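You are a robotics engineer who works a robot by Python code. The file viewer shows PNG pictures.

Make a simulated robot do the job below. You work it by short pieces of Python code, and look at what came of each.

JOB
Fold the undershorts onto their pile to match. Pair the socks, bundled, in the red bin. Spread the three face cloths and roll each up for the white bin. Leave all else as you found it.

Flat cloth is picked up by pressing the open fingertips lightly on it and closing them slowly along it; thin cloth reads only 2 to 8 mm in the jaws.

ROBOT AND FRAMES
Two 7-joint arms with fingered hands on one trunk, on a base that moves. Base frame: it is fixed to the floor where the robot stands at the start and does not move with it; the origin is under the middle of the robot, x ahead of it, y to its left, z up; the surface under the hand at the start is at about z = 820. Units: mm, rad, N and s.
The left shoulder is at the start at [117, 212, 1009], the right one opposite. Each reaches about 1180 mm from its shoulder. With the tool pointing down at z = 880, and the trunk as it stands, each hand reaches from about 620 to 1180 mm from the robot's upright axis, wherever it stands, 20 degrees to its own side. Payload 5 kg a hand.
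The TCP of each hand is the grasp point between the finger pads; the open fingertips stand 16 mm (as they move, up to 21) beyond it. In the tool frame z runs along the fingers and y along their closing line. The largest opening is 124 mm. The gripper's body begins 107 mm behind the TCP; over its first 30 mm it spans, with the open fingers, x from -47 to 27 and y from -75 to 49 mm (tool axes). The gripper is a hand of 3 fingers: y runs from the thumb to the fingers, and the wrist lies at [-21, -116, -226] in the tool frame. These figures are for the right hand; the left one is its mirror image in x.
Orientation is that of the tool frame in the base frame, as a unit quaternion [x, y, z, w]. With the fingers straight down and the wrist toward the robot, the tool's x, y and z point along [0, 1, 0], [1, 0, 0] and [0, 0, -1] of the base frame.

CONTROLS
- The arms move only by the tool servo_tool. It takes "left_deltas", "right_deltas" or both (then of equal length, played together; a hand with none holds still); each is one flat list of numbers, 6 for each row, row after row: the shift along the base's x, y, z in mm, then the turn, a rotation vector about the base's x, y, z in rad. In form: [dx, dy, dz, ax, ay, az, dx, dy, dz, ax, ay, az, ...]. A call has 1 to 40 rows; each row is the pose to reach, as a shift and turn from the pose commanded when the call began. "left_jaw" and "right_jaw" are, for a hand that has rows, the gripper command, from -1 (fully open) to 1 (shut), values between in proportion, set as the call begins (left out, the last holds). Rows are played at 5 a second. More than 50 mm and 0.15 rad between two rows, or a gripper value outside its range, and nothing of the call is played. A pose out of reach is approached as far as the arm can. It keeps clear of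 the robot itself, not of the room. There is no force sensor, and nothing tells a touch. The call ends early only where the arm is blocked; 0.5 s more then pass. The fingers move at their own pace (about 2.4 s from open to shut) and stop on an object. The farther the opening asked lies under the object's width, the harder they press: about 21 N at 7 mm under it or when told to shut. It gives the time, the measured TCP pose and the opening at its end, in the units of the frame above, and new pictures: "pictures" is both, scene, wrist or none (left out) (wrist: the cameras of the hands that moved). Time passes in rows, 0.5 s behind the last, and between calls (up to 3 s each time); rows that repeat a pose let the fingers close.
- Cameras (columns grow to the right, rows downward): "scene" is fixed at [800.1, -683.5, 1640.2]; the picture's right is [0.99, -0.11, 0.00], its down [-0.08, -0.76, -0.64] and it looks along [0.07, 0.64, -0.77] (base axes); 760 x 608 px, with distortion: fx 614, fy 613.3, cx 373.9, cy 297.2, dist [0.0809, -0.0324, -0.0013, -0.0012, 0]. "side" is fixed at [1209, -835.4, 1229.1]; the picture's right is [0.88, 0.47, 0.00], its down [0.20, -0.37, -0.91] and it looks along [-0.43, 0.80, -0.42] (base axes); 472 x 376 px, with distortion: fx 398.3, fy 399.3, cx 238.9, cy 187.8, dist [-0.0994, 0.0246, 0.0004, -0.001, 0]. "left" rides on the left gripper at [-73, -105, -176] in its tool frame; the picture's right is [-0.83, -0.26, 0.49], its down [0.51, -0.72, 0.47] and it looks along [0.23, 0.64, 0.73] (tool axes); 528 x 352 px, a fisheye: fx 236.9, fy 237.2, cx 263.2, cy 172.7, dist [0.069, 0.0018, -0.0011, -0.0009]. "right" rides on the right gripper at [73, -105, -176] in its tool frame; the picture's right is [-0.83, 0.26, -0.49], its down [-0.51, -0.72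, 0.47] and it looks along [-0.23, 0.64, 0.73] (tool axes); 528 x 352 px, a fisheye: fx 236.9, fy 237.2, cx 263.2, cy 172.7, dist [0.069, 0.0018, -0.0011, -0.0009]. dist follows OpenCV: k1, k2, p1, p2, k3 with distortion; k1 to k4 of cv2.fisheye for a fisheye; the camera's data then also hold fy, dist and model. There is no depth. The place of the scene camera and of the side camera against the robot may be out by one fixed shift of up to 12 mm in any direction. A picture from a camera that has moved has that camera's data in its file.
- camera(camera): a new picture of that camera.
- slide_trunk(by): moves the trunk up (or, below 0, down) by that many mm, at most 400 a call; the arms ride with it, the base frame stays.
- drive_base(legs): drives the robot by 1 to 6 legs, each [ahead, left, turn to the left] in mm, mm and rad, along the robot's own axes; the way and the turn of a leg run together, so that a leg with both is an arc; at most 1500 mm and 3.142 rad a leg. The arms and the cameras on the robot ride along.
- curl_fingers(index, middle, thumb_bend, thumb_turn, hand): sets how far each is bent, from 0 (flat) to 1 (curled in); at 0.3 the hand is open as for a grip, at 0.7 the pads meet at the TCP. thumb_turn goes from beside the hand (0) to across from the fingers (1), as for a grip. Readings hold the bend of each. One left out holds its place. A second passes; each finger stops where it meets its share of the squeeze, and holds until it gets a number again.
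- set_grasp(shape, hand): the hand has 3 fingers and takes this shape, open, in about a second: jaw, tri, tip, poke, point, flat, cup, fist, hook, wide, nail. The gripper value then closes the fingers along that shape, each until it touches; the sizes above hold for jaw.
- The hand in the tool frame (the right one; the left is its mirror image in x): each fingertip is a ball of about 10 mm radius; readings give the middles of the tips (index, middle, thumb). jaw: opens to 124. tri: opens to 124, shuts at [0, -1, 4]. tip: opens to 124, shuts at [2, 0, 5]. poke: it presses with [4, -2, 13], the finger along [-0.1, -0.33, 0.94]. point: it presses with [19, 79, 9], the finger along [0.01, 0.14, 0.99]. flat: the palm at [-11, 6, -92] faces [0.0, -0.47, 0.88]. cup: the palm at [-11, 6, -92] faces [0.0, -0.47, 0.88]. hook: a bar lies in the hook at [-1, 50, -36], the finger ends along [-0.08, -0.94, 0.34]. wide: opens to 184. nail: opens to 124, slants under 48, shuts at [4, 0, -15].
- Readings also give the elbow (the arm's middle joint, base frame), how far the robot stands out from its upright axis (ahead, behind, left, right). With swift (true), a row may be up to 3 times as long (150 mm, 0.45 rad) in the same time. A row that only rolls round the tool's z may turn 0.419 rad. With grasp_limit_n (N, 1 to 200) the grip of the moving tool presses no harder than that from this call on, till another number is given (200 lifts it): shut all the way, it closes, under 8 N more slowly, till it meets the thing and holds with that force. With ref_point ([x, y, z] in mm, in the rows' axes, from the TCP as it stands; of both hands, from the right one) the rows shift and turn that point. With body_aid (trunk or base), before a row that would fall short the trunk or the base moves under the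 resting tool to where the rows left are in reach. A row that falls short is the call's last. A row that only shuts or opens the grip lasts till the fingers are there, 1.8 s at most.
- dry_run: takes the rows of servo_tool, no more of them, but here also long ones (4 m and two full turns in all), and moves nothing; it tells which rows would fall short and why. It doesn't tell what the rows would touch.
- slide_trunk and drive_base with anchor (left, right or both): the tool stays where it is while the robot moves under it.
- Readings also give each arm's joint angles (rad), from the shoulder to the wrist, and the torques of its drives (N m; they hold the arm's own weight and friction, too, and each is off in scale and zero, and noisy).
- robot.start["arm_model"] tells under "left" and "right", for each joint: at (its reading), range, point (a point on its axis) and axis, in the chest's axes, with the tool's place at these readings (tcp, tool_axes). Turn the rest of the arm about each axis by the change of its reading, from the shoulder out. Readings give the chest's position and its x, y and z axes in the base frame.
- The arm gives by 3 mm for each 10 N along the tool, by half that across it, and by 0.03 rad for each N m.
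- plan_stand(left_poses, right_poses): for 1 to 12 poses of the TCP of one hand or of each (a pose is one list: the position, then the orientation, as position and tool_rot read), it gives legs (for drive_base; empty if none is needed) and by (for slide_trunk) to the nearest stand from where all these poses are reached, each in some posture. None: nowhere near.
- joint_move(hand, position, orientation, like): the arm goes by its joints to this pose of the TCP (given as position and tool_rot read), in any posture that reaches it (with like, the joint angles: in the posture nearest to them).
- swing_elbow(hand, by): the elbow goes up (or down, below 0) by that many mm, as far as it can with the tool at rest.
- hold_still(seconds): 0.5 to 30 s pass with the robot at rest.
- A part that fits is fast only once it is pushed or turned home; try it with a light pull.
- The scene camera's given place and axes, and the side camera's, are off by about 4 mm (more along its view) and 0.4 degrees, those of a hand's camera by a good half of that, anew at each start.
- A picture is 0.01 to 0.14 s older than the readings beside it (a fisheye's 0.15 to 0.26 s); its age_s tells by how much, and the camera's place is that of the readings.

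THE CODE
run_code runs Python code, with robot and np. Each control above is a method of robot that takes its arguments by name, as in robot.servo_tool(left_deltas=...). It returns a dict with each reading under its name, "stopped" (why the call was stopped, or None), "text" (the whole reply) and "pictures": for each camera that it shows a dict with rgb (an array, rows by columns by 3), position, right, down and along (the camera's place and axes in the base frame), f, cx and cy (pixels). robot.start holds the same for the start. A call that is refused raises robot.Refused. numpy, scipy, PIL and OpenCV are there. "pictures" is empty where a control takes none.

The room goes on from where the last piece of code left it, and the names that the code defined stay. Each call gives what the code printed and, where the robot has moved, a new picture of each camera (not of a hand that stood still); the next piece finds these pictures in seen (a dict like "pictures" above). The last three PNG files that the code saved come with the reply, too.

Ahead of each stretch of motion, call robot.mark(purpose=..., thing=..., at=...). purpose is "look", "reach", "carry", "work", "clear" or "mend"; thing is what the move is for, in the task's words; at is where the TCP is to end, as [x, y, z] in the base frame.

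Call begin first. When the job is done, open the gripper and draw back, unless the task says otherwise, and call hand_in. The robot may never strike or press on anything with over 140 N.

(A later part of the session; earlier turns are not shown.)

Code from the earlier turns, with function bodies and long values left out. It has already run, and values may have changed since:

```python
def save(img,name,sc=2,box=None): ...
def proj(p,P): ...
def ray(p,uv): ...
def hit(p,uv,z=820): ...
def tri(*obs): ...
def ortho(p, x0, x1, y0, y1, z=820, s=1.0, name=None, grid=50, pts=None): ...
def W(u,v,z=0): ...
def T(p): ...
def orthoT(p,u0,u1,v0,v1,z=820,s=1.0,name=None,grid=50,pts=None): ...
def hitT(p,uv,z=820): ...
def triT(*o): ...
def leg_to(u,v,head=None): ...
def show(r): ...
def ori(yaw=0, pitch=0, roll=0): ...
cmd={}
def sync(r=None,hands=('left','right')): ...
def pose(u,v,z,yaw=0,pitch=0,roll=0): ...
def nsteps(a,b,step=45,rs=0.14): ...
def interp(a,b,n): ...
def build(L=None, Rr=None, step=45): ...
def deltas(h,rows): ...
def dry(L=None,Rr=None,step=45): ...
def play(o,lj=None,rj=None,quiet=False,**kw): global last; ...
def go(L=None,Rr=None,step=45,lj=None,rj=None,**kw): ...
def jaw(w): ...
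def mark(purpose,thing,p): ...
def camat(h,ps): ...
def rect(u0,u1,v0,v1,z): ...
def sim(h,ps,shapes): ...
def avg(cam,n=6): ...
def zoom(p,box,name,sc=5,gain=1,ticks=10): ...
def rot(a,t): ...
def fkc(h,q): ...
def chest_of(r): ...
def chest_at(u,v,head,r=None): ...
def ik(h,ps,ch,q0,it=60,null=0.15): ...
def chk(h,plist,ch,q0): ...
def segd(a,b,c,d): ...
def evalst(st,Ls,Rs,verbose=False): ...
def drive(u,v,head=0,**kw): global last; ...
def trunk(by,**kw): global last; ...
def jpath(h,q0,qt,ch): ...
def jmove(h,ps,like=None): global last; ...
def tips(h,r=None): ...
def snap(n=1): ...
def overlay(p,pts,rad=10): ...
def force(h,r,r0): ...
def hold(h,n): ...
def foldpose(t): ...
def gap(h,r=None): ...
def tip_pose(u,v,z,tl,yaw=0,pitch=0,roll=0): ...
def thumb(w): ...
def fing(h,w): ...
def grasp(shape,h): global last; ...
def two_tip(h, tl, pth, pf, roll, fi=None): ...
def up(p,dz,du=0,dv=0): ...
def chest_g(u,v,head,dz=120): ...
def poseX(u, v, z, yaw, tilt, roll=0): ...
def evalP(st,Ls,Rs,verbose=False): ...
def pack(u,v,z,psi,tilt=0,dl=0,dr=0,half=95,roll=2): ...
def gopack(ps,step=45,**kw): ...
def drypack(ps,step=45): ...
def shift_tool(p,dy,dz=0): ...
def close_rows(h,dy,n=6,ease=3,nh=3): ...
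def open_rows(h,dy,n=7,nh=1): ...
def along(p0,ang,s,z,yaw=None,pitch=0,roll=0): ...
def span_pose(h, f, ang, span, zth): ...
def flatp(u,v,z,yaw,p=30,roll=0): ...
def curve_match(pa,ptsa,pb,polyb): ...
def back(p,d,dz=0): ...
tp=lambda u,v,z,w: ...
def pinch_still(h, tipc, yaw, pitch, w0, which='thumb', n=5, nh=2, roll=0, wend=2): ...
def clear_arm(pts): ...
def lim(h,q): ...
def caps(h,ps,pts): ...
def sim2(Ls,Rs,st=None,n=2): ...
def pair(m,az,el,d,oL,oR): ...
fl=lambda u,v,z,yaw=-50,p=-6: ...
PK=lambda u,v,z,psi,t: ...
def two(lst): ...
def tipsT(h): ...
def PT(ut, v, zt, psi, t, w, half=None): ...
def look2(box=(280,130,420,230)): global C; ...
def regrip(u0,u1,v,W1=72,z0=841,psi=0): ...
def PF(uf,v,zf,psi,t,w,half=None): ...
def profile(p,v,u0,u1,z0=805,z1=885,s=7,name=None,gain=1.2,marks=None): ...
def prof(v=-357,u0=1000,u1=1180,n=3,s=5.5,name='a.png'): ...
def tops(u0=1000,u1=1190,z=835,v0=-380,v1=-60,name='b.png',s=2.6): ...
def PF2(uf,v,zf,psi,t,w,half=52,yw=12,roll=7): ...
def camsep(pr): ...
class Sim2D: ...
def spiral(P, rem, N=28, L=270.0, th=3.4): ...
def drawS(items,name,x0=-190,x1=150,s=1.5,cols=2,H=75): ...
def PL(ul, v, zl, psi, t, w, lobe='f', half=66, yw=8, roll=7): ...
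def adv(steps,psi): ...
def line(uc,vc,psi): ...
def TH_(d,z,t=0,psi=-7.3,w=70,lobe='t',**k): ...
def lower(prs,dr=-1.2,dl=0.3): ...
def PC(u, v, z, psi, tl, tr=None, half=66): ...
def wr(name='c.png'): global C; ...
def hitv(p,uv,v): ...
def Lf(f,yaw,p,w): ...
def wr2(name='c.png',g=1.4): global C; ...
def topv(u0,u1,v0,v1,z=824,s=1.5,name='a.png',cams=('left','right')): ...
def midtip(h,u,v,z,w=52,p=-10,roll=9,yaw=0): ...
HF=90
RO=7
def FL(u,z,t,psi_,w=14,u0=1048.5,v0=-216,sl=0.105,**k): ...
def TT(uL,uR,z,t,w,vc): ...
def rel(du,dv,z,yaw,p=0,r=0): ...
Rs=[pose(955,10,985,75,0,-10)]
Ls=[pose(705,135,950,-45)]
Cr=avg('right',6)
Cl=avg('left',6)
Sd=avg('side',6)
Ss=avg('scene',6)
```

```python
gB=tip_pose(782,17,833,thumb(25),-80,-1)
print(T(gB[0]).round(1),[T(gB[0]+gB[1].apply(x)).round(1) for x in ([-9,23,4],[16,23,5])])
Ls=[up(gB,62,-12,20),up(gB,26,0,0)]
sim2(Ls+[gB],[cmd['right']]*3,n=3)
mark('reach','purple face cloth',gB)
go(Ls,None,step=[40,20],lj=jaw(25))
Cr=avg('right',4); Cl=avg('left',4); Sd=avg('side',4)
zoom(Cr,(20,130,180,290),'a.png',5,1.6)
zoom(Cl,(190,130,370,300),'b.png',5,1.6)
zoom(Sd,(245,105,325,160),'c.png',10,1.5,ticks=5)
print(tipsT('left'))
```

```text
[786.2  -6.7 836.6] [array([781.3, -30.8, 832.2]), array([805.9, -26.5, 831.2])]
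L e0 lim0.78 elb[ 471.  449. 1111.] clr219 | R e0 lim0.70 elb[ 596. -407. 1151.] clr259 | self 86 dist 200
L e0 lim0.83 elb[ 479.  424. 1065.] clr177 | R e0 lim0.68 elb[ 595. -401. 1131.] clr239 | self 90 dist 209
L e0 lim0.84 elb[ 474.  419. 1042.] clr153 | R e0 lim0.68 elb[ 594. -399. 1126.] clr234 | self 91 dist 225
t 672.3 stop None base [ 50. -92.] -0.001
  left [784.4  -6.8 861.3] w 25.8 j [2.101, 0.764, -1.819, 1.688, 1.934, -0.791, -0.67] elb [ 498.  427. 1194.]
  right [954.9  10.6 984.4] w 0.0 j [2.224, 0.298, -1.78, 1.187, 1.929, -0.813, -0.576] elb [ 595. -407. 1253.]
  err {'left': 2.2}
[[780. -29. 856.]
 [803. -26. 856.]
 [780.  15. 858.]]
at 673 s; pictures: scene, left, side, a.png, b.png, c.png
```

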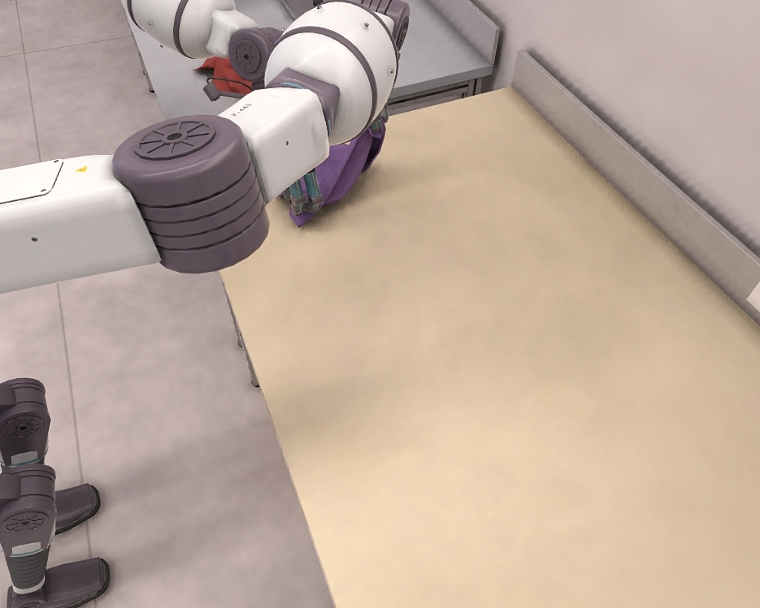

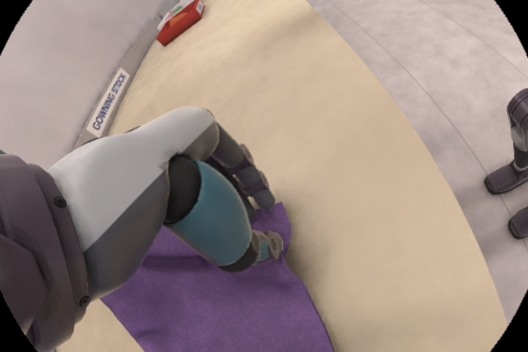

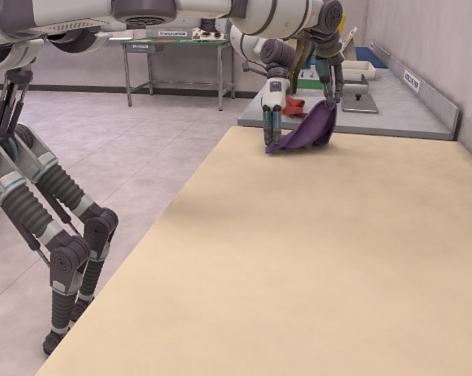

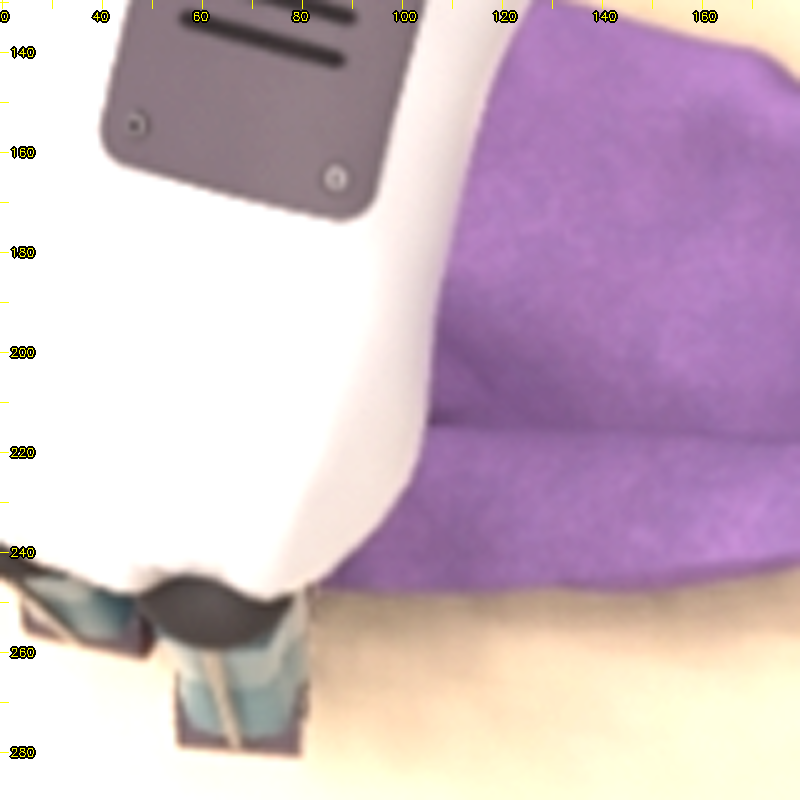

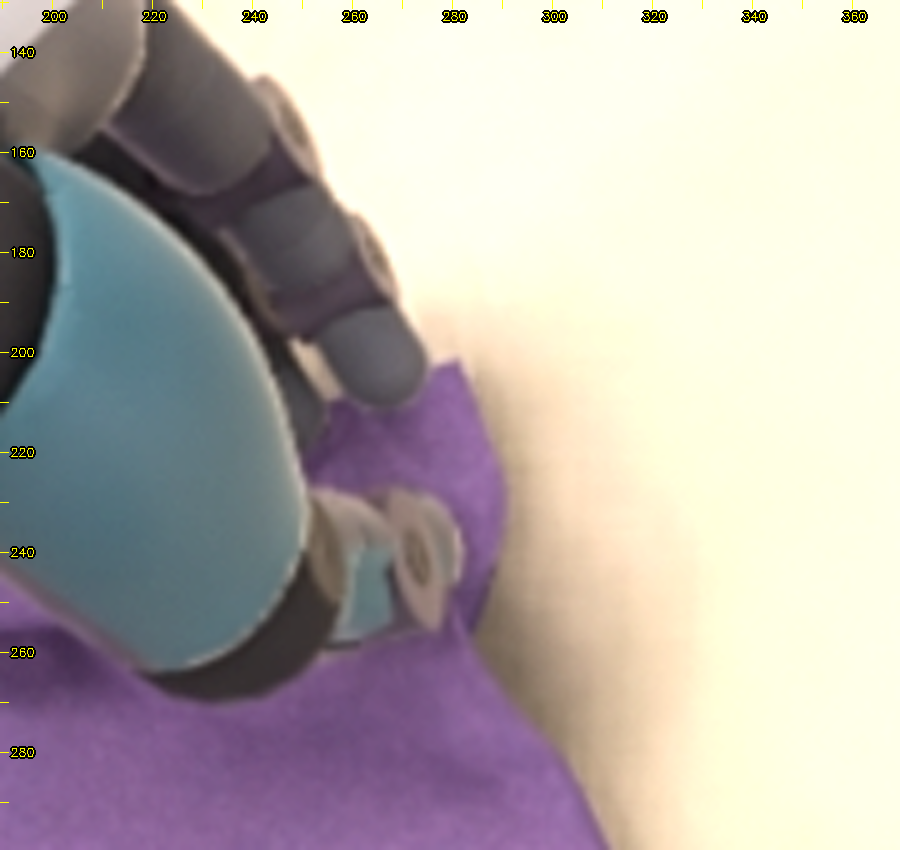

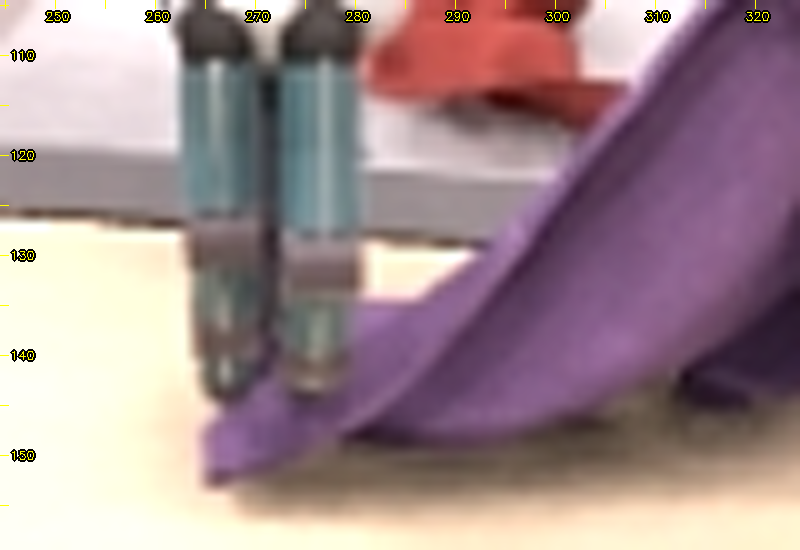

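```python
gB=tip_pose(788,17,833.5,thumb(25),-80,0)
play({'left':[up(gB,14,-1),up(gB,4),gB]},quiet=True)
play({'left':close_rows('left',0,n=3,ease=2,nh=2)},lj=1,quiet=True)
print(gap('left'),tipsT('left'))
mark('work','purple face cloth',W(770,0,1000))
p=cmd['left']
play({'left':[up(p,10),up(p,30,-3,0)]})
print(gap('left'),gap('right'))
Cl=avg('left',4); Sd=avg('side',4)
zoom(Cl,(190,130,370,300),'b.png',5,1.6)
zoom(Sd,(245,90,345,160),'c.png',10,1.5,ticks=5)
```

```text
[22. 29.] [[784. -13. 837.]
 [809. -13. 835.]
 [789.   8. 838.]]
t 676.5 stop None base [ 50. -92.] -0.001
  left [789.9  -6.3 869. ] w 0.1 j [2.108, 0.768, -1.817, 1.682, 1.957, -0.787, -0.688] elb [ 499.  431. 1198.]
  right [955.3  11.1 986.1] w 0.0 j [2.222, 0.298, -1.78, 1.187, 1.929, -0.813, -0.576] elb [ 595. -407. 1253.]
  err {'left': 1.0}
[20.1 24. ] [21.1 24.1]
at 677 s; pictures: scene, left, side, b.png, c.png
```

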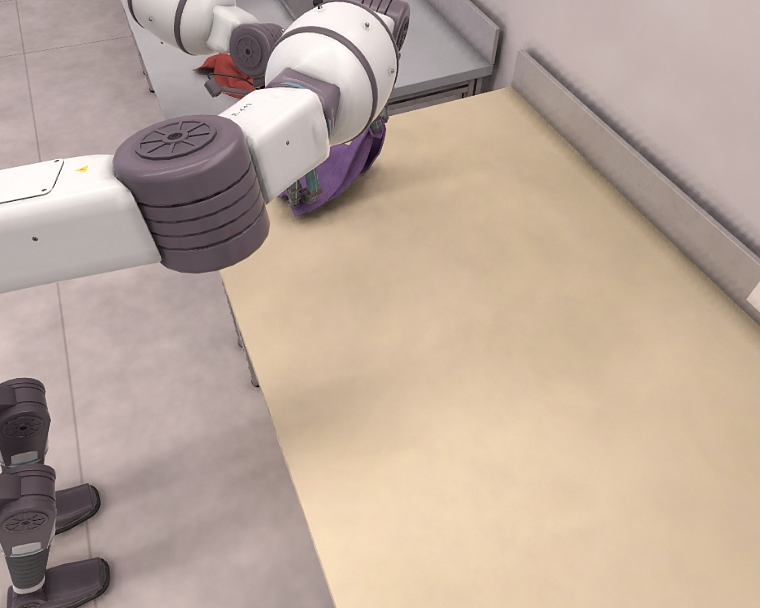

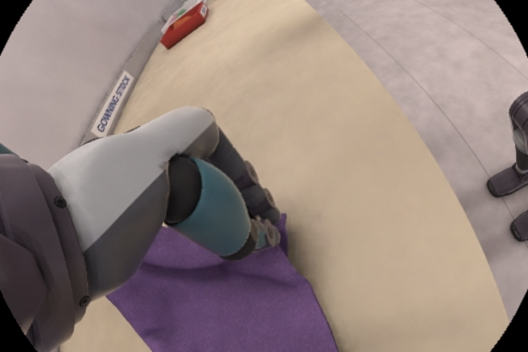

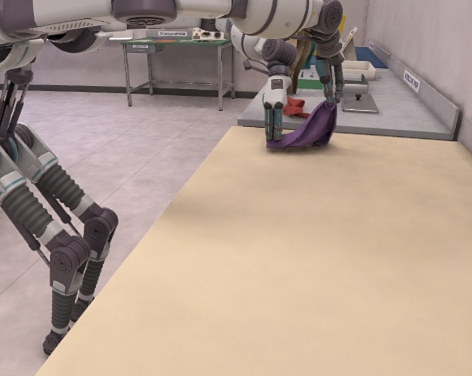

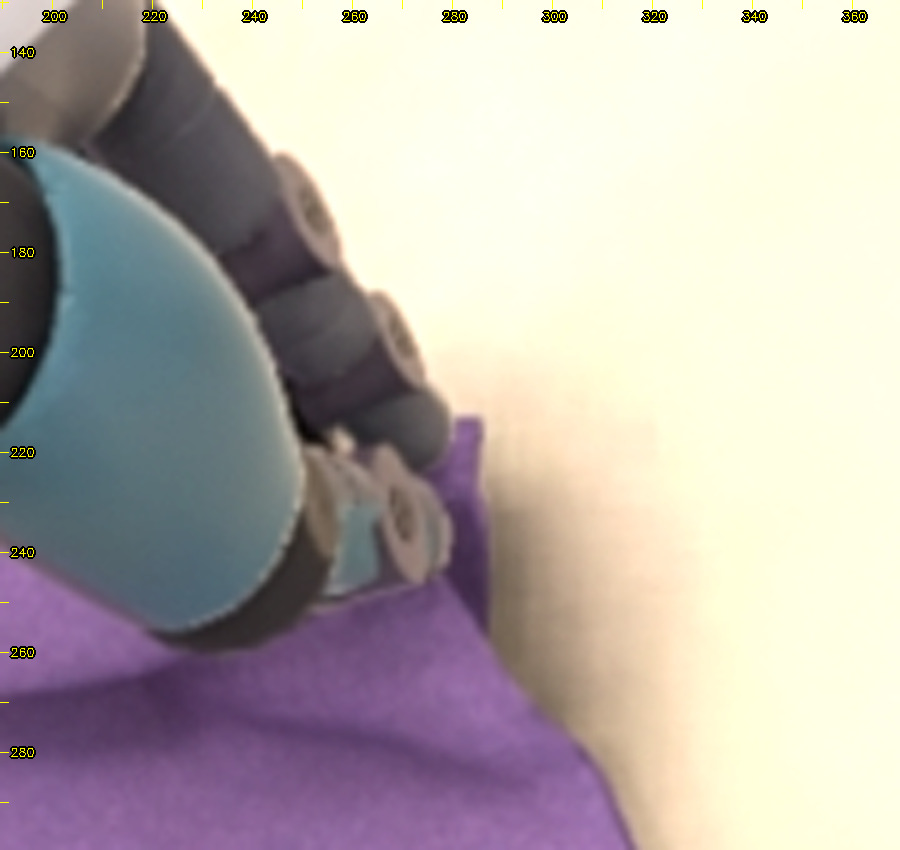

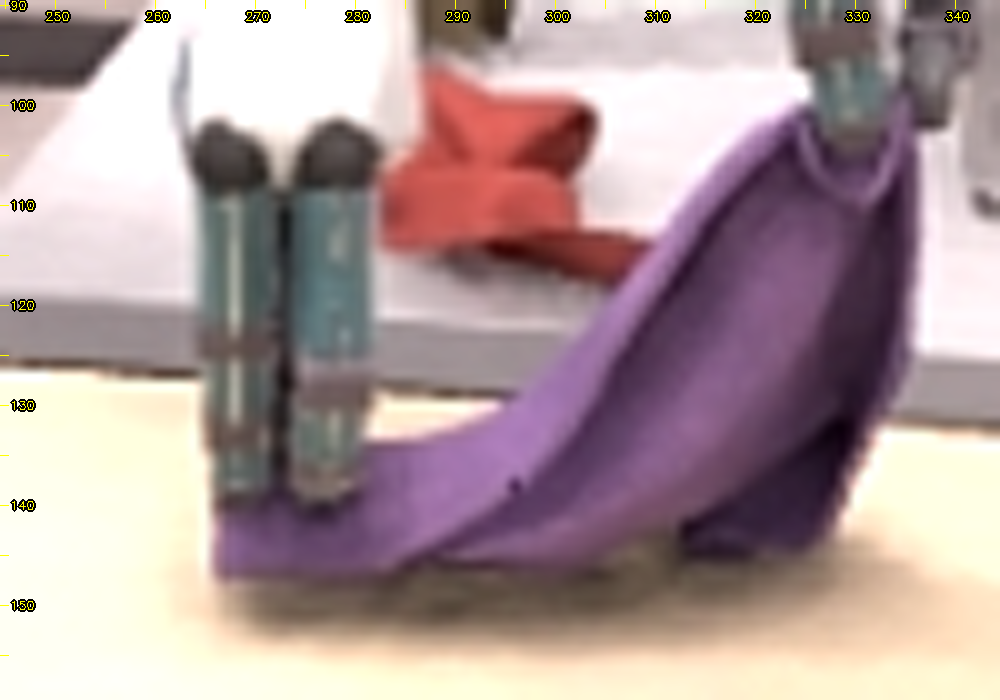

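```python
Ls=[pose(780,5,950,-77,0,-3),pose(770,20,1040,-75,0,-6),pose(768,25,1100,-75,0,-8)]
Rs=[pose(978,15,1010,78,0,-11),pose(990,22,1060,80,0,-13),pose(990,25,1100,80,0,-15)]
sim2(Ls,Rs,n=3)
mark('work','purple face cloth',Ls[-1])
go(Ls,Rs,step=30)
print(gap('left'),gap('right'))
C=snap(3)
zoom(C['side'],(230,30,370,165),'c.png',7,1.5,ticks=10)
```

```text
L e0 lim0.80 elb[ 479.  441. 1126.] clr250 | R e0 lim0.64 elb[ 601. -380. 1165.] clr273 | self 69 dist 207
L e0 lim0.71 elb[ 480.  444. 1144.] clr276 | R e0 lim0.59 elb[ 605. -357. 1179.] clr287 | self 63 dist 221
L e0 lim0.63 elb[ 488.  439. 1170.] clr298 | R e0 lim0.58 elb[ 606. -354. 1197.] clr305 | self 46 dist 222
t 679.9 stop None base [ 50. -92.] -0.001
  left [ 767.1   25.7 1100.7] w 0.1 j [2.363, 0.836, -1.703, 1.677, 2.19, -1.112, -0.52] elb [ 465.  454. 1291.]
  right [ 990.5   25.7 1100.9] w 0.0 j [2.297, 0.216, -1.686, 1.011, 1.988, -0.96, -0.757] elb [ 598. -368. 1292.]
  err {'left': 1.3, 'right': 1.3}
[20.1 24. ] [21.1 24.1]
at 681 s; pictures: scene, right, left, side, c.png
```

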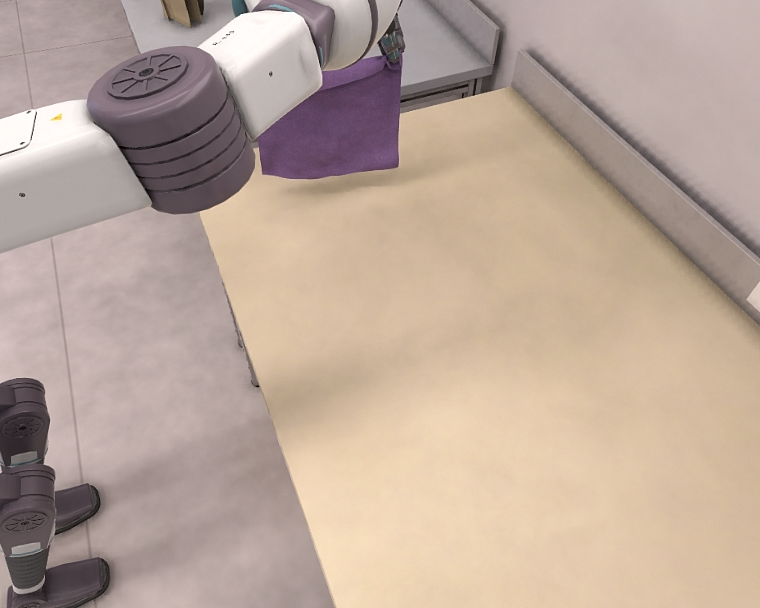

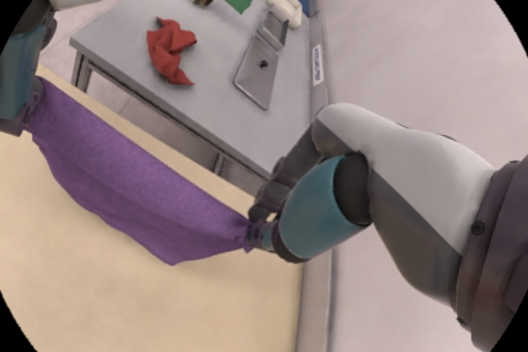

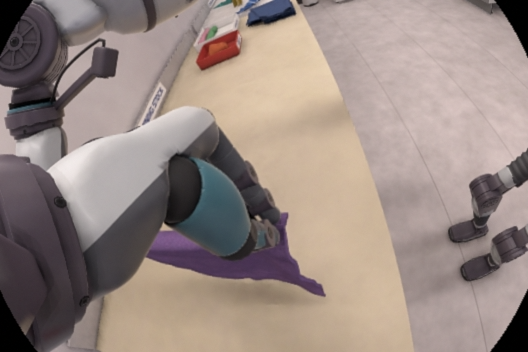

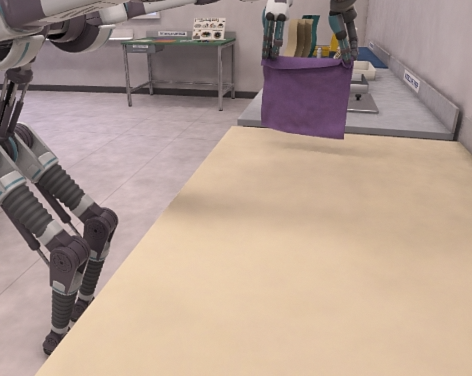

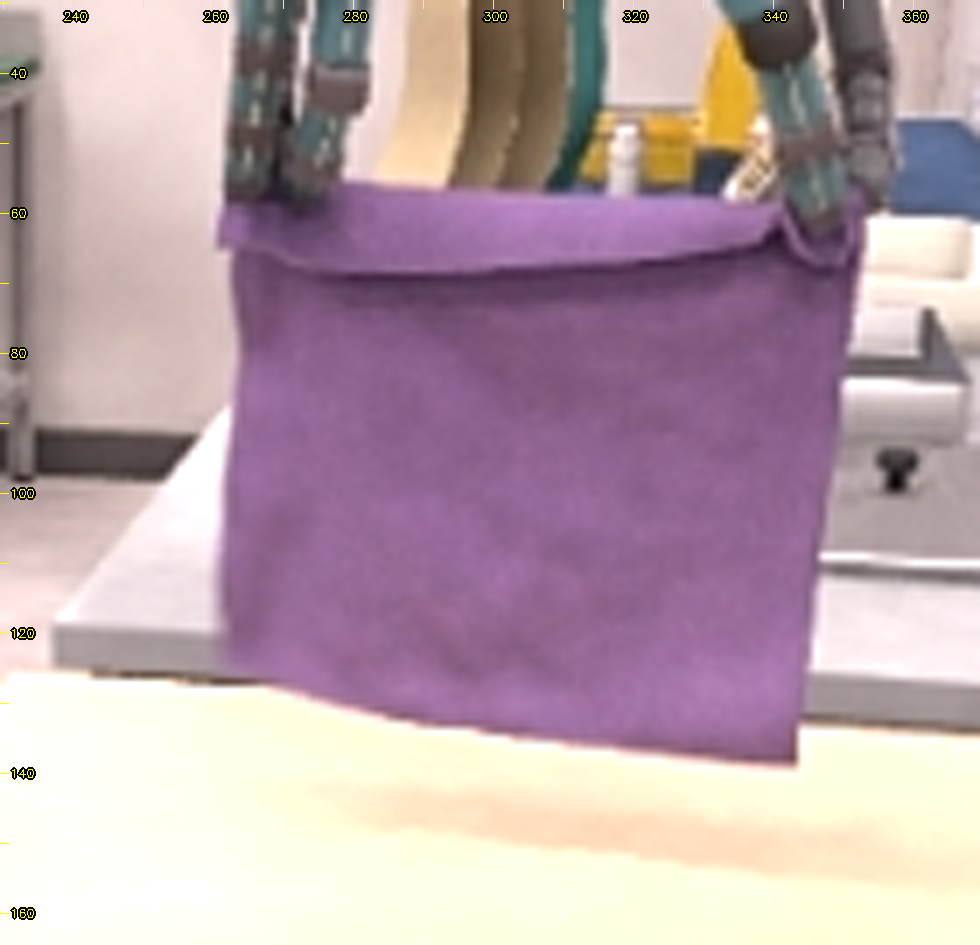

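```python
path=[(8,1068,0),(-30,1028,3),(-88,968,8),(-155,908,14),(-215,870,19),(-252,856,22)]
Ls=[pose(768,v,z,-75,t,-8) for v,z,t in path]; Rs=[pose(991,v,z-2,80,-t,-15) for v,z,t in path]
sim2(Ls,Rs,n=2)
```

```text
L e0 lim0.75 elb[ 488.  442. 1187.] clr314 | R e0 lim0.65 elb[ 603. -383. 1206.] clr314 | self 46 dist 223
L e0 lim0.79 elb[ 497.  425. 1136.] clr262 | R e0 lim0.68 elb[ 599. -400. 1169.] clr277 | self 48 dist 223
L e0 lim0.79 elb[ 503.  398. 1078.] clr206 | R e0 lim0.74 elb[ 589. -427. 1139.] clr247 | self 52 dist 223
L e0 lim0.82 elb[ 504.  360. 1016.] clr150 | R e0 lim0.79 elb[ 577. -453. 1117.] clr226 | self 56 dist 223
L e0 lim0.87 elb[502. 318. 970.] clr105 | R e0 lim0.77 elb[ 568. -473. 1105.] clr211 | self 61 dist 223
L e0 lim0.82 elb[500. 289. 946.] clr81 | R e0 lim0.75 elb[ 562. -484. 1103.] clr204 | self 64 dist 223
at 681 s; pictures: none, as the robot has not moved
```

```python
mark('work','purple face cloth',Ls[-1])
go(Ls,Rs,step=32)
print(gap('left'),gap('right'))
C=snap(3)
zoom(C['side'],(230,110,400,215),'c.png',6,1.5,ticks=10)
```

```text
t 684.2 stop None base [ 50. -92.] -0.001
  left [ 767.4 -251.4  855.8] w 0.1 j [1.906, 0.503, -1.696, 1.618, 2.044, -0.433, -0.607] elb [ 557.  323. 1112.]
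  right [ 990.7 -252.4  854. ] w 0.0 j [2.145, 0.457, -1.911, 1.093, 1.817, -0.965, -0.946] elb [ 576. -481. 1210.]
  err {'left': 0.9, 'right': 0.5}
[20.4 23.2] [21.1 23.7]
at 684 s; pictures: scene, right, left, side, c.png
```

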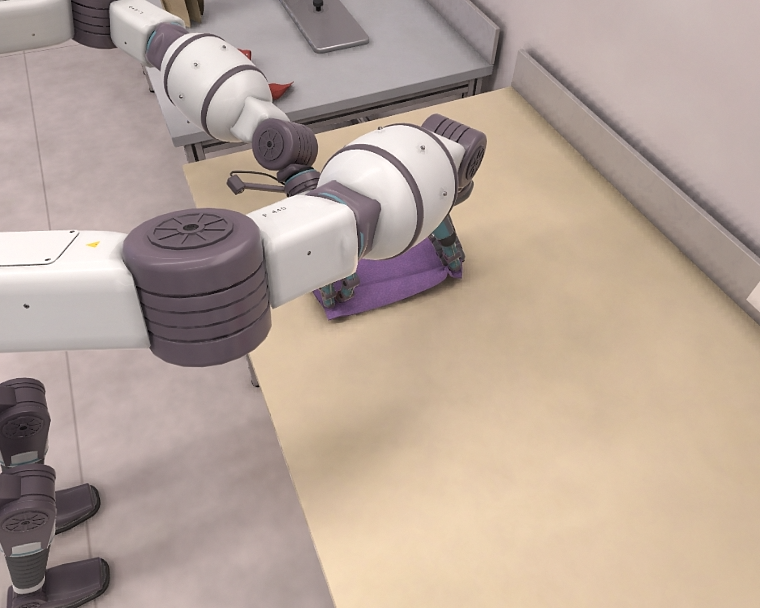

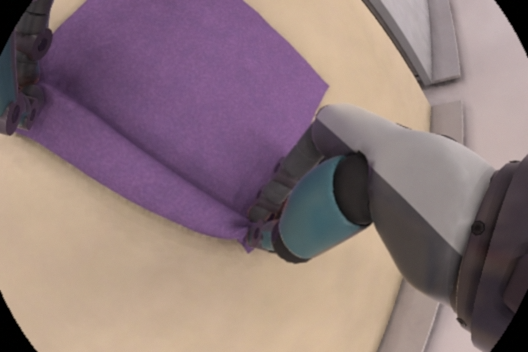

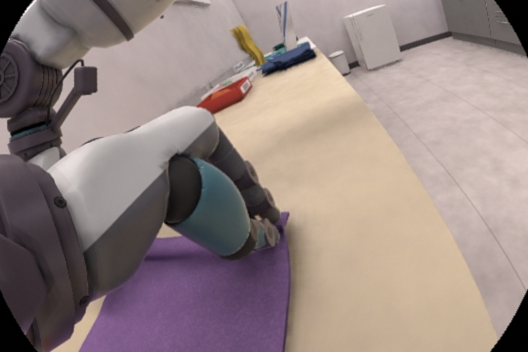

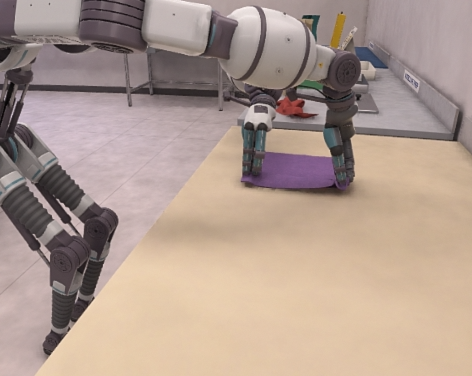

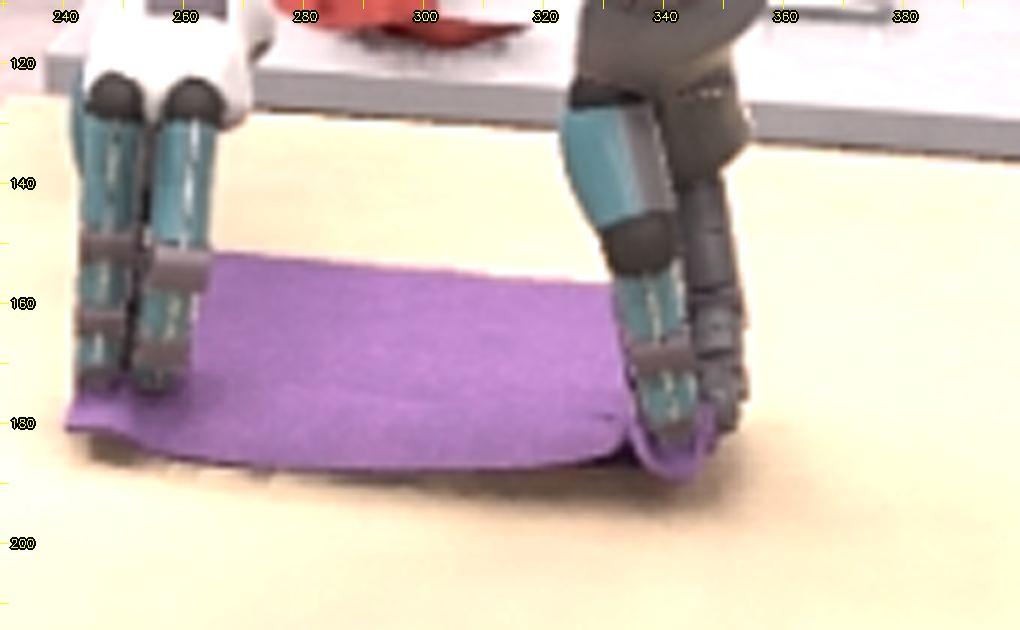

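```python
print(HF,RO)
l0,r0=cmd['left'],cmd['right']
tg=PK(785,-150,905,0,2)
Ls=[up(l0,4,0,-5),up(l0,10,0,-10),up(l0,26,0,-12),pose(765,-215,925,-58,15,-8),pose(770,-110,945,-25,7,-7),tg[0]]
Rs=[up(r0,4,0,-5),up(r0,10,0,-10),up(r0,26,0,-12),pose(975,-275,925,65,-14,-10),pose(885,-275,945,32,-5,0),tg[1]]
sim2(Ls,Rs,n=3)
```

```text
90 7
L e0 lim0.88 elb[ 527.  311. 1007.] clr114 | R e0 lim0.80 elb[ 564. -492. 1125.] clr216 | self 64 dist 223
L e0 lim0.83 elb[516. 294. 972.] clr99 | R e0 lim0.75 elb[ 562. -493. 1112.] clr213 | self 64 dist 223
L e0 lim0.81 elb[514. 286. 962.] clr98 | R e0 lim0.73 elb[ 562. -494. 1116.] clr223 | self 64 dist 223
L e0 lim0.69 elb[ 513.  333. 1000.] clr132 | R e0 lim0.73 elb[ 546. -529. 1127.] clr241 | self 77 dist 218
L e0 lim0.49 elb[ 496.  391. 1043.] clr177 | R e0 lim0.83 elb[ 477. -623. 1117.] clr248 | self 127 dist 201
L e0 lim0.50 elb[ 501.  399. 1072.] clr198 | R e0 lim0.45 elb[ 425. -662. 1086.] clr211 | self 34 dist 180
at 684 s; pictures: none, as the robot has not moved
```

```python
mark('clear','purple face cloth',Rs[2])
o=build(Ls[3:],Rs[3:],45) 
# rows of the release first, then the swing, in one flowing call
save=dict(cmd); cmd['left'],cmd['right']=Ls[2],Rs[2]
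o=build(Ls[3:],Rs[3:],45); cmd.update(save)
play({'left':Ls[:3]+o['left'],'right':Rs[:3]+o['right']},jaw(50),jaw(50))
C=snap(3)
topv(700,1080,-340,40,z=825,s=1.5,name='a.png')
zoom(C['side'],(230,110,400,215),'c.png',6,1.5,ticks=10)
```

```text
t 689.0 stop None base [ 50. -92.] -0.001
  left [785.  -59.8 903.8] w 47.2 j [2.211, 0.667, -1.902, 2.009, 0.836, -1.117, 1.634] elb [ 523.  393. 1241.]
  right [ 785.9 -240.2  903.4] w 48.6 j [2.346, 0.878, -2.079, 2.051, 0.857, -0.93, 1.529] elb [ 452. -646. 1273.]
  err {'left': 1.2, 'right': 1.9}
at 689 s; pictures: scene, right, left, side, a.png, c.png
```

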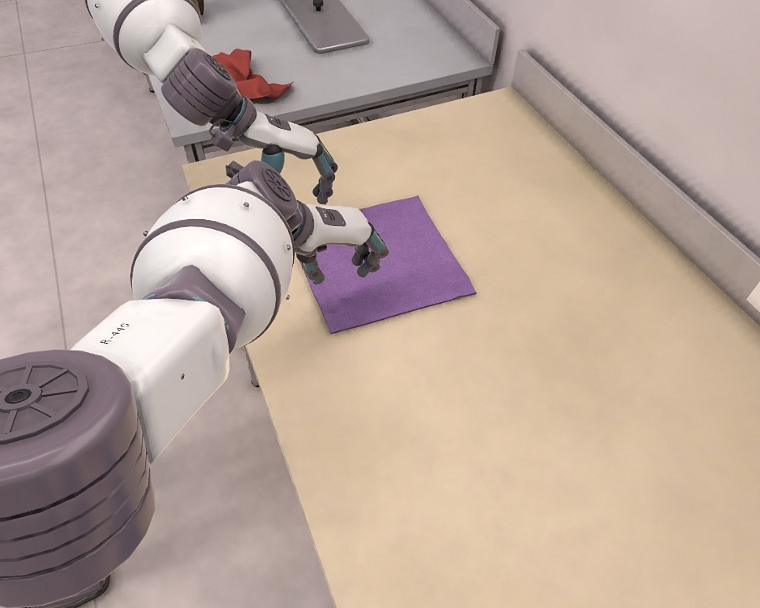

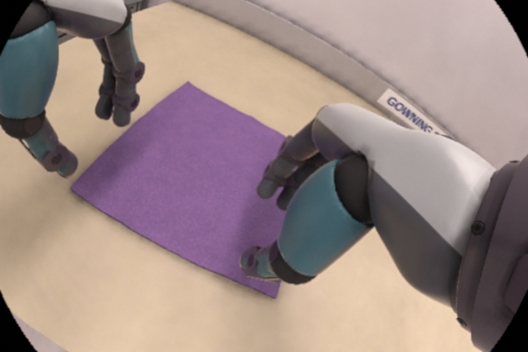

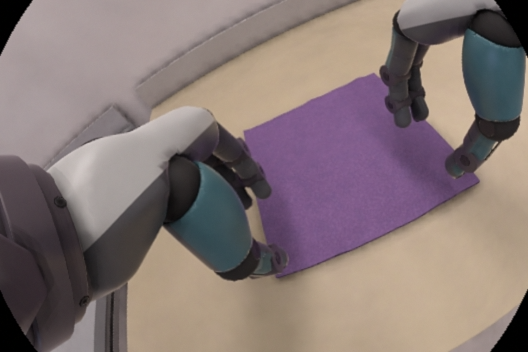

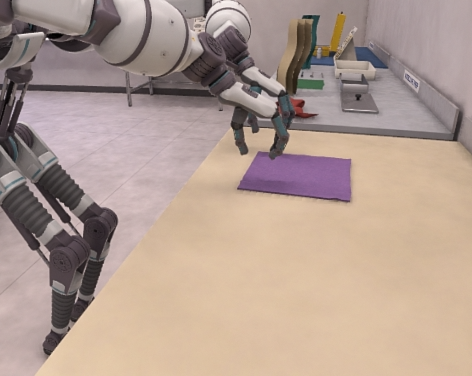

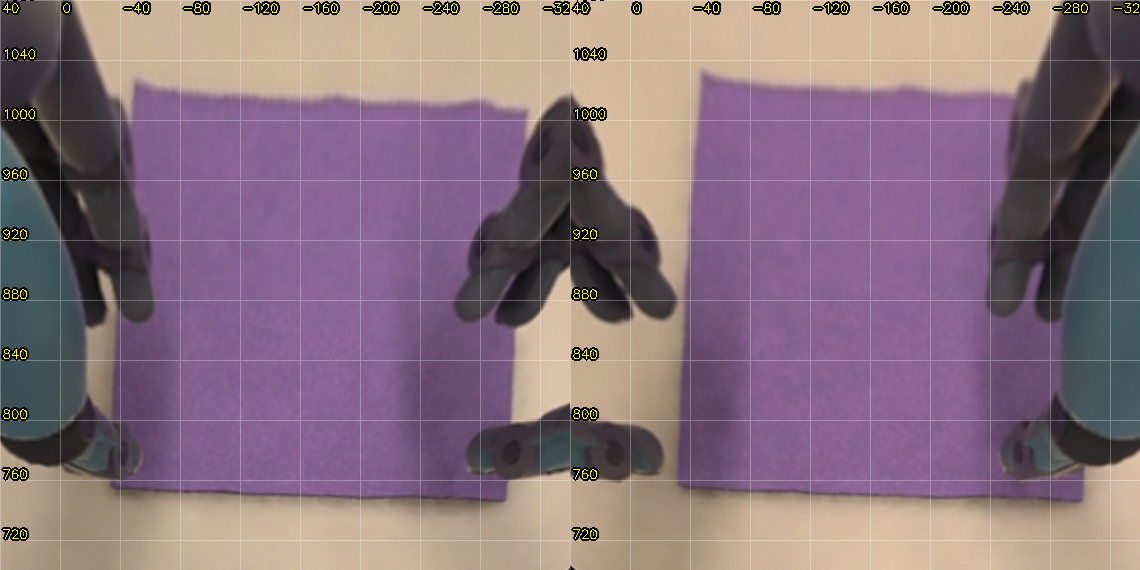

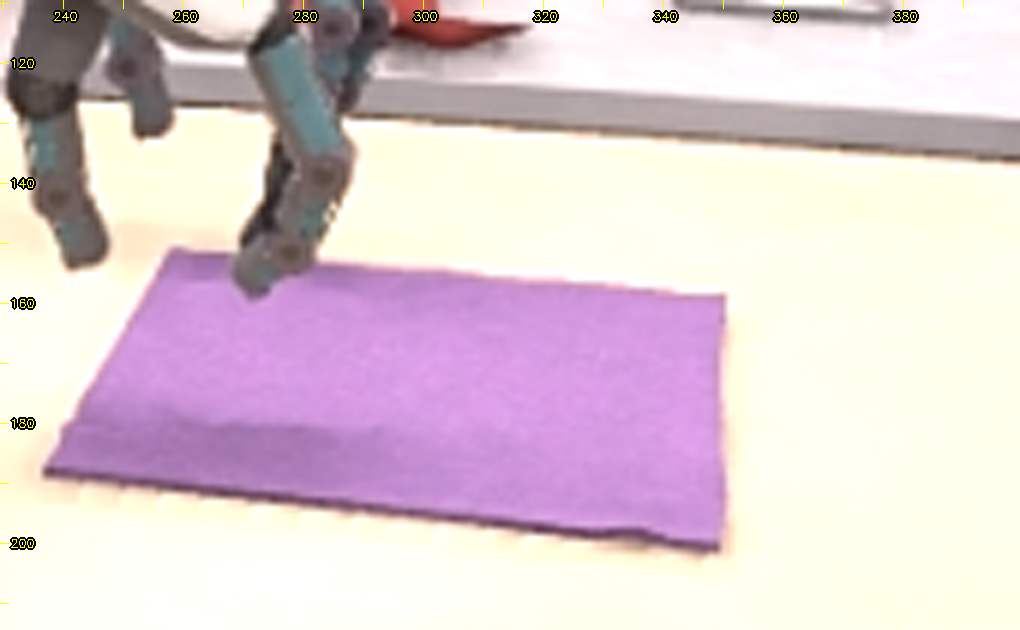

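```python
psi=-2; vm=-167.5
g=PK(794,vm,836.5,psi,2)
mark('reach','purple face cloth',g[1])
seq=[PK(792,-162,868,-1.5,2),PK(794,vm,846,psi,2),PK(794,vm,839,psi,2),g]
Ls,Rs=two(seq)
play({'left':Ls,'right':Rs})
print(tipsT('left'),tipsT('right'))
tops(u0=720,u1=880,z=826,v0=-330,v1=0,s=2.6)
```

```text
t 690.1 stop None base [ 50. -92.] -0.001
  left [796.9 -78.6 838.5] w 48.0 j [2.128, 0.611, -1.937, 1.93, 0.737, -1.044, 1.649] elb [ 540.  370. 1202.]
  right [ 791.7 -255.   839. ] w 49.3 j [2.258, 0.871, -2.112, 2.004, 0.737, -0.895, 1.606] elb [ 461. -646. 1238.]
  err {'left': 2.3, 'right': 3.6}
[[831. -89. 837.]
 [832. -65. 834.]
 [760. -78. 833.]] [[ 826. -248.  836.]
 [ 826. -271.  833.]
 [ 756. -253.  834.]]
at 690 s; pictures: scene, right, left, side, b.png
```

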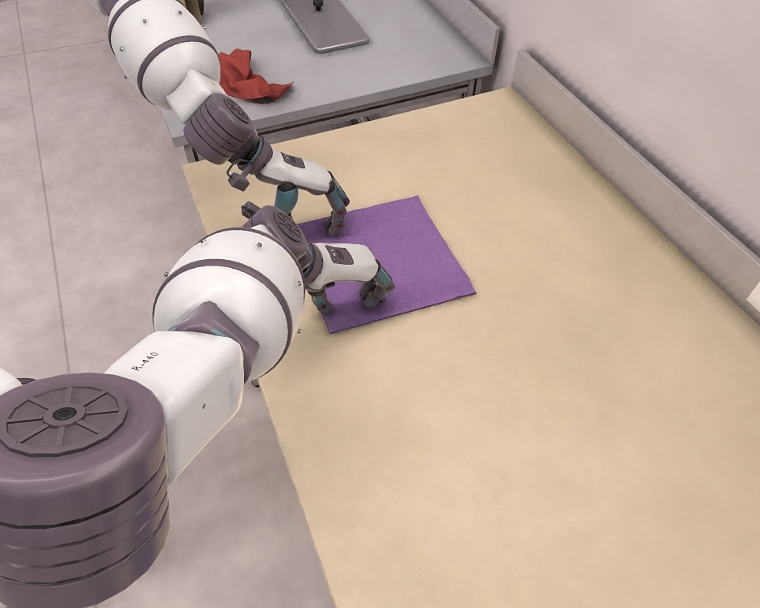

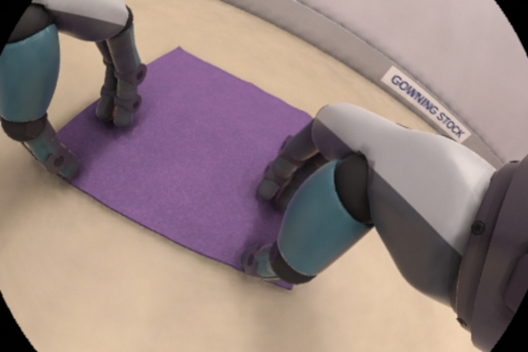

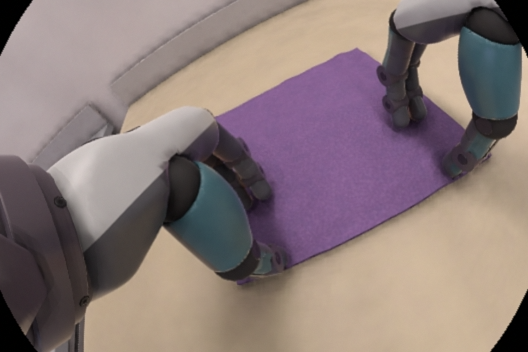

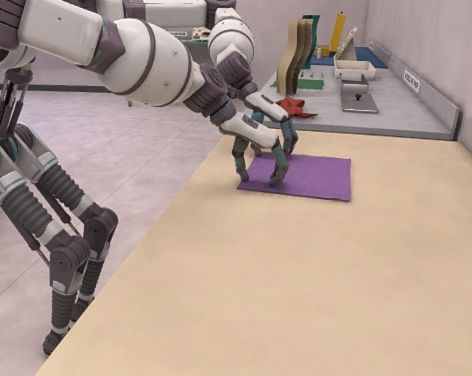

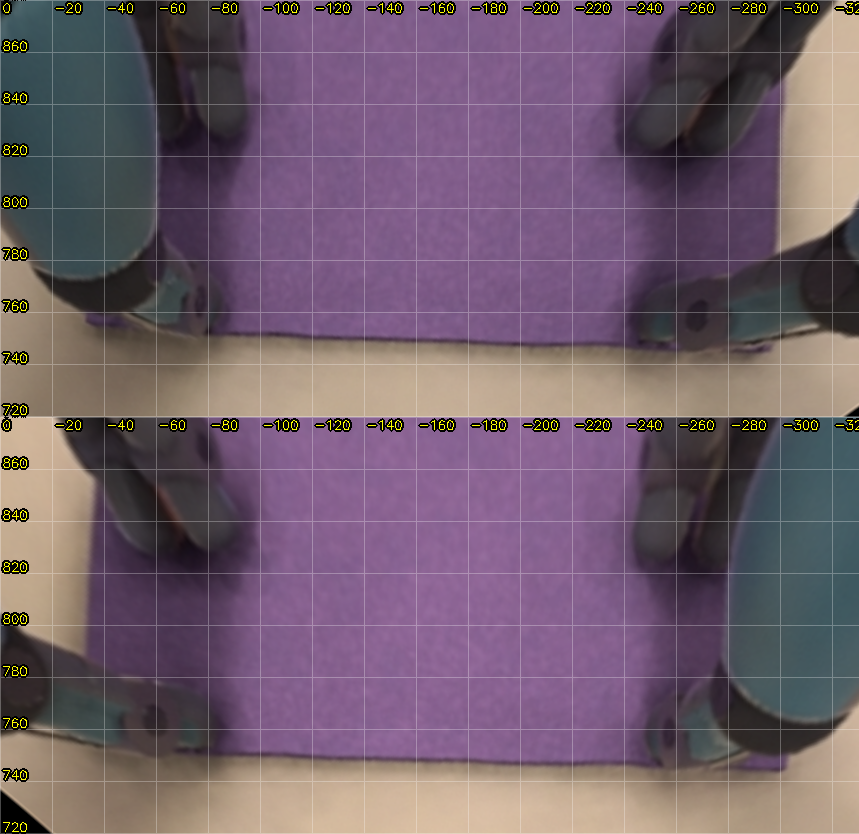

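```python
play({'left':close_rows('left',0,n=6,ease=2,nh=2),'right':close_rows('right',0,n=6,ease=2,nh=2)},1,1,quiet=True)
print(gap('left'),gap('right'))
mark('work','purple face cloth',PK(1018,-160,850,0,47)[1])
go(*two([PK(795,vm,865,psi,2)]),step=15,quiet=True)
print(gap('left'),gap('right'))
prof(v=-297,u0=720,u1=980,s=4)
wr2()
```

```text
[23.9 27.2] [25.1 28.7]
[23.9 27.1] [22.3 23.5]
at 694 s; pictures: scene, right, left, side, a.png, c.png
```

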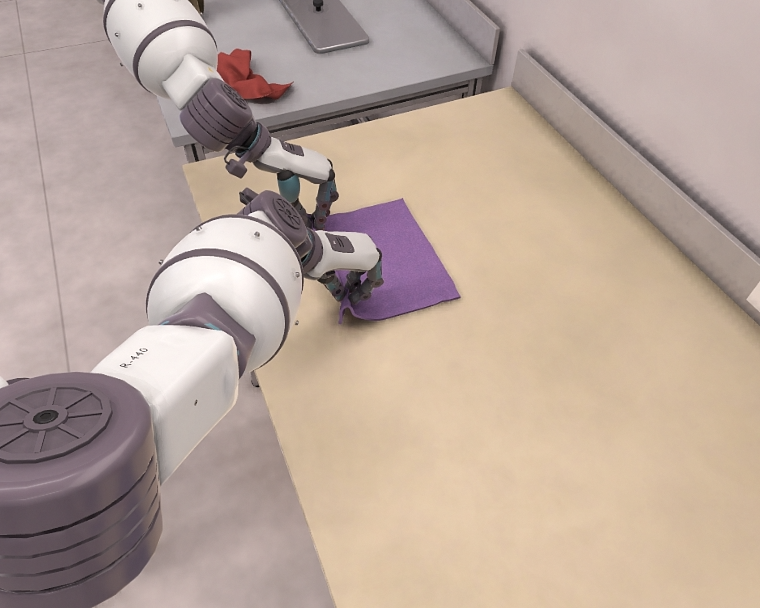

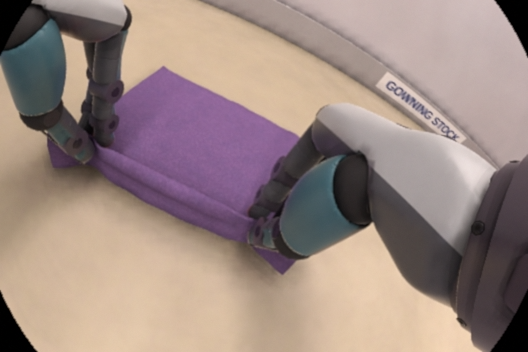

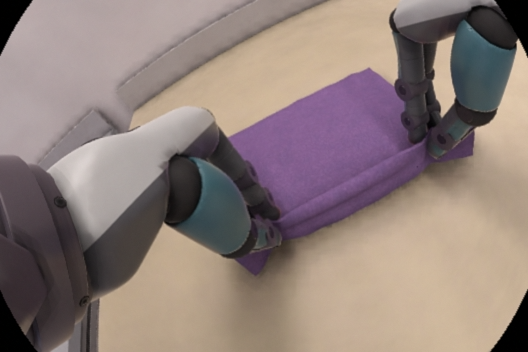

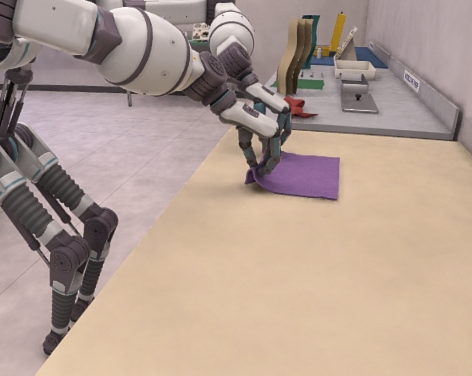

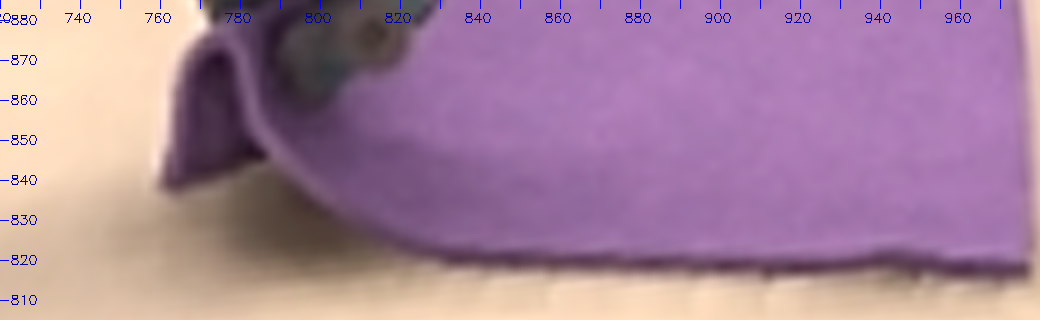

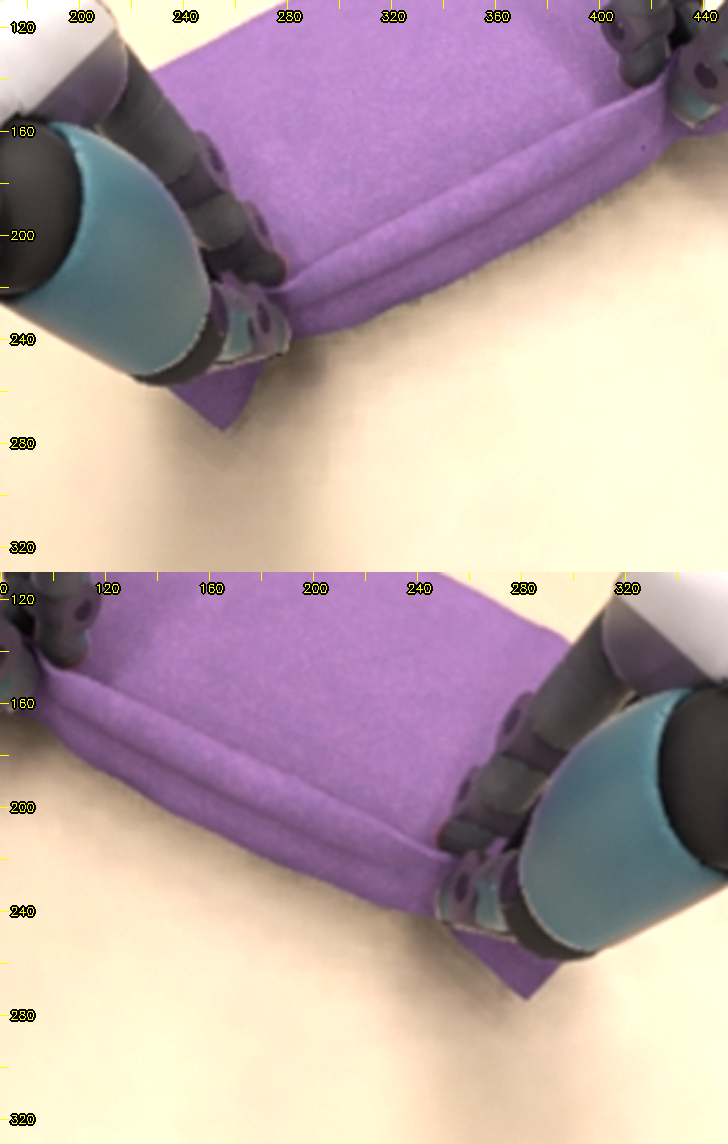

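```python
vm=-165
lay=[(802,965,0),(815,1064,-3),(840,1057,-2),(900,1018,2),(1005,932,18),(1077,868,36)]
seq=[PK(u,vm,z,ps,t) for (u,z,t),ps in zip(lay,[-1,0,0,0,0,0])]
Ls,Rs=two(seq)
sim2(Ls,Rs,n=2)
go(Ls,Rs,step=[35,30,20,28,30,26])
print(gap('left'),gap('right'))
prof(v=-300,u0=860,u1=1120,s=4)
tops(u0=860,u1=1100,z=826,v0=-340,v1=10,s=2.2)
```

```text
L e0 lim0.57 elb[ 529.  389. 1180.] clr283 | R e0 lim0.50 elb[ 437. -670. 1180.] clr286 | self 34 dist 180
L e0 lim0.59 elb[ 537.  376. 1226.] clr340 | R e0 lim0.59 elb[ 455. -655. 1204.] clr341 | self 34 dist 180
L e0 lim0.62 elb[ 542.  369. 1218.] clr332 | R e0 lim0.65 elb[ 464. -646. 1194.] clr329 | self 34 dist 180
L e0 lim0.71 elb[ 551.  351. 1182.] clr294 | R e0 lim0.77 elb[ 481. -626. 1164.] clr294 | self 34 dist 180
L e0 lim0.90 elb[ 552.  321. 1090.] clr198 | R e0 lim0.95 elb[ 492. -593. 1084.] clr195 | self 34 dist 180
L e0 lim0.81 elb[534. 280. 997.] clr88 | R e0 lim1.01 elb[ 484. -548.  993.] clr86 | self 34 dist 180
t 699.1 stop None base [ 50. -92.] -0.001
  left [1076.4  -75.1  868.9] w 0.0 j [1.939, 0.424, -1.81, 1.328, 0.021, -0.791, 1.85] elb [ 574.  287. 1122.]
  right [1077.2 -253.9  866. ] w 0.1 j [1.929, 0.648, -1.789, 1.377, -0.038, -0.63, 1.847] elb [ 525. -563. 1127.]
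  err {'left': 1.1, 'right': 2.3}
[20.9 26. ] [21.6 22.5]
at 699 s; pictures: scene, right, left, side, a.png, b.png
```

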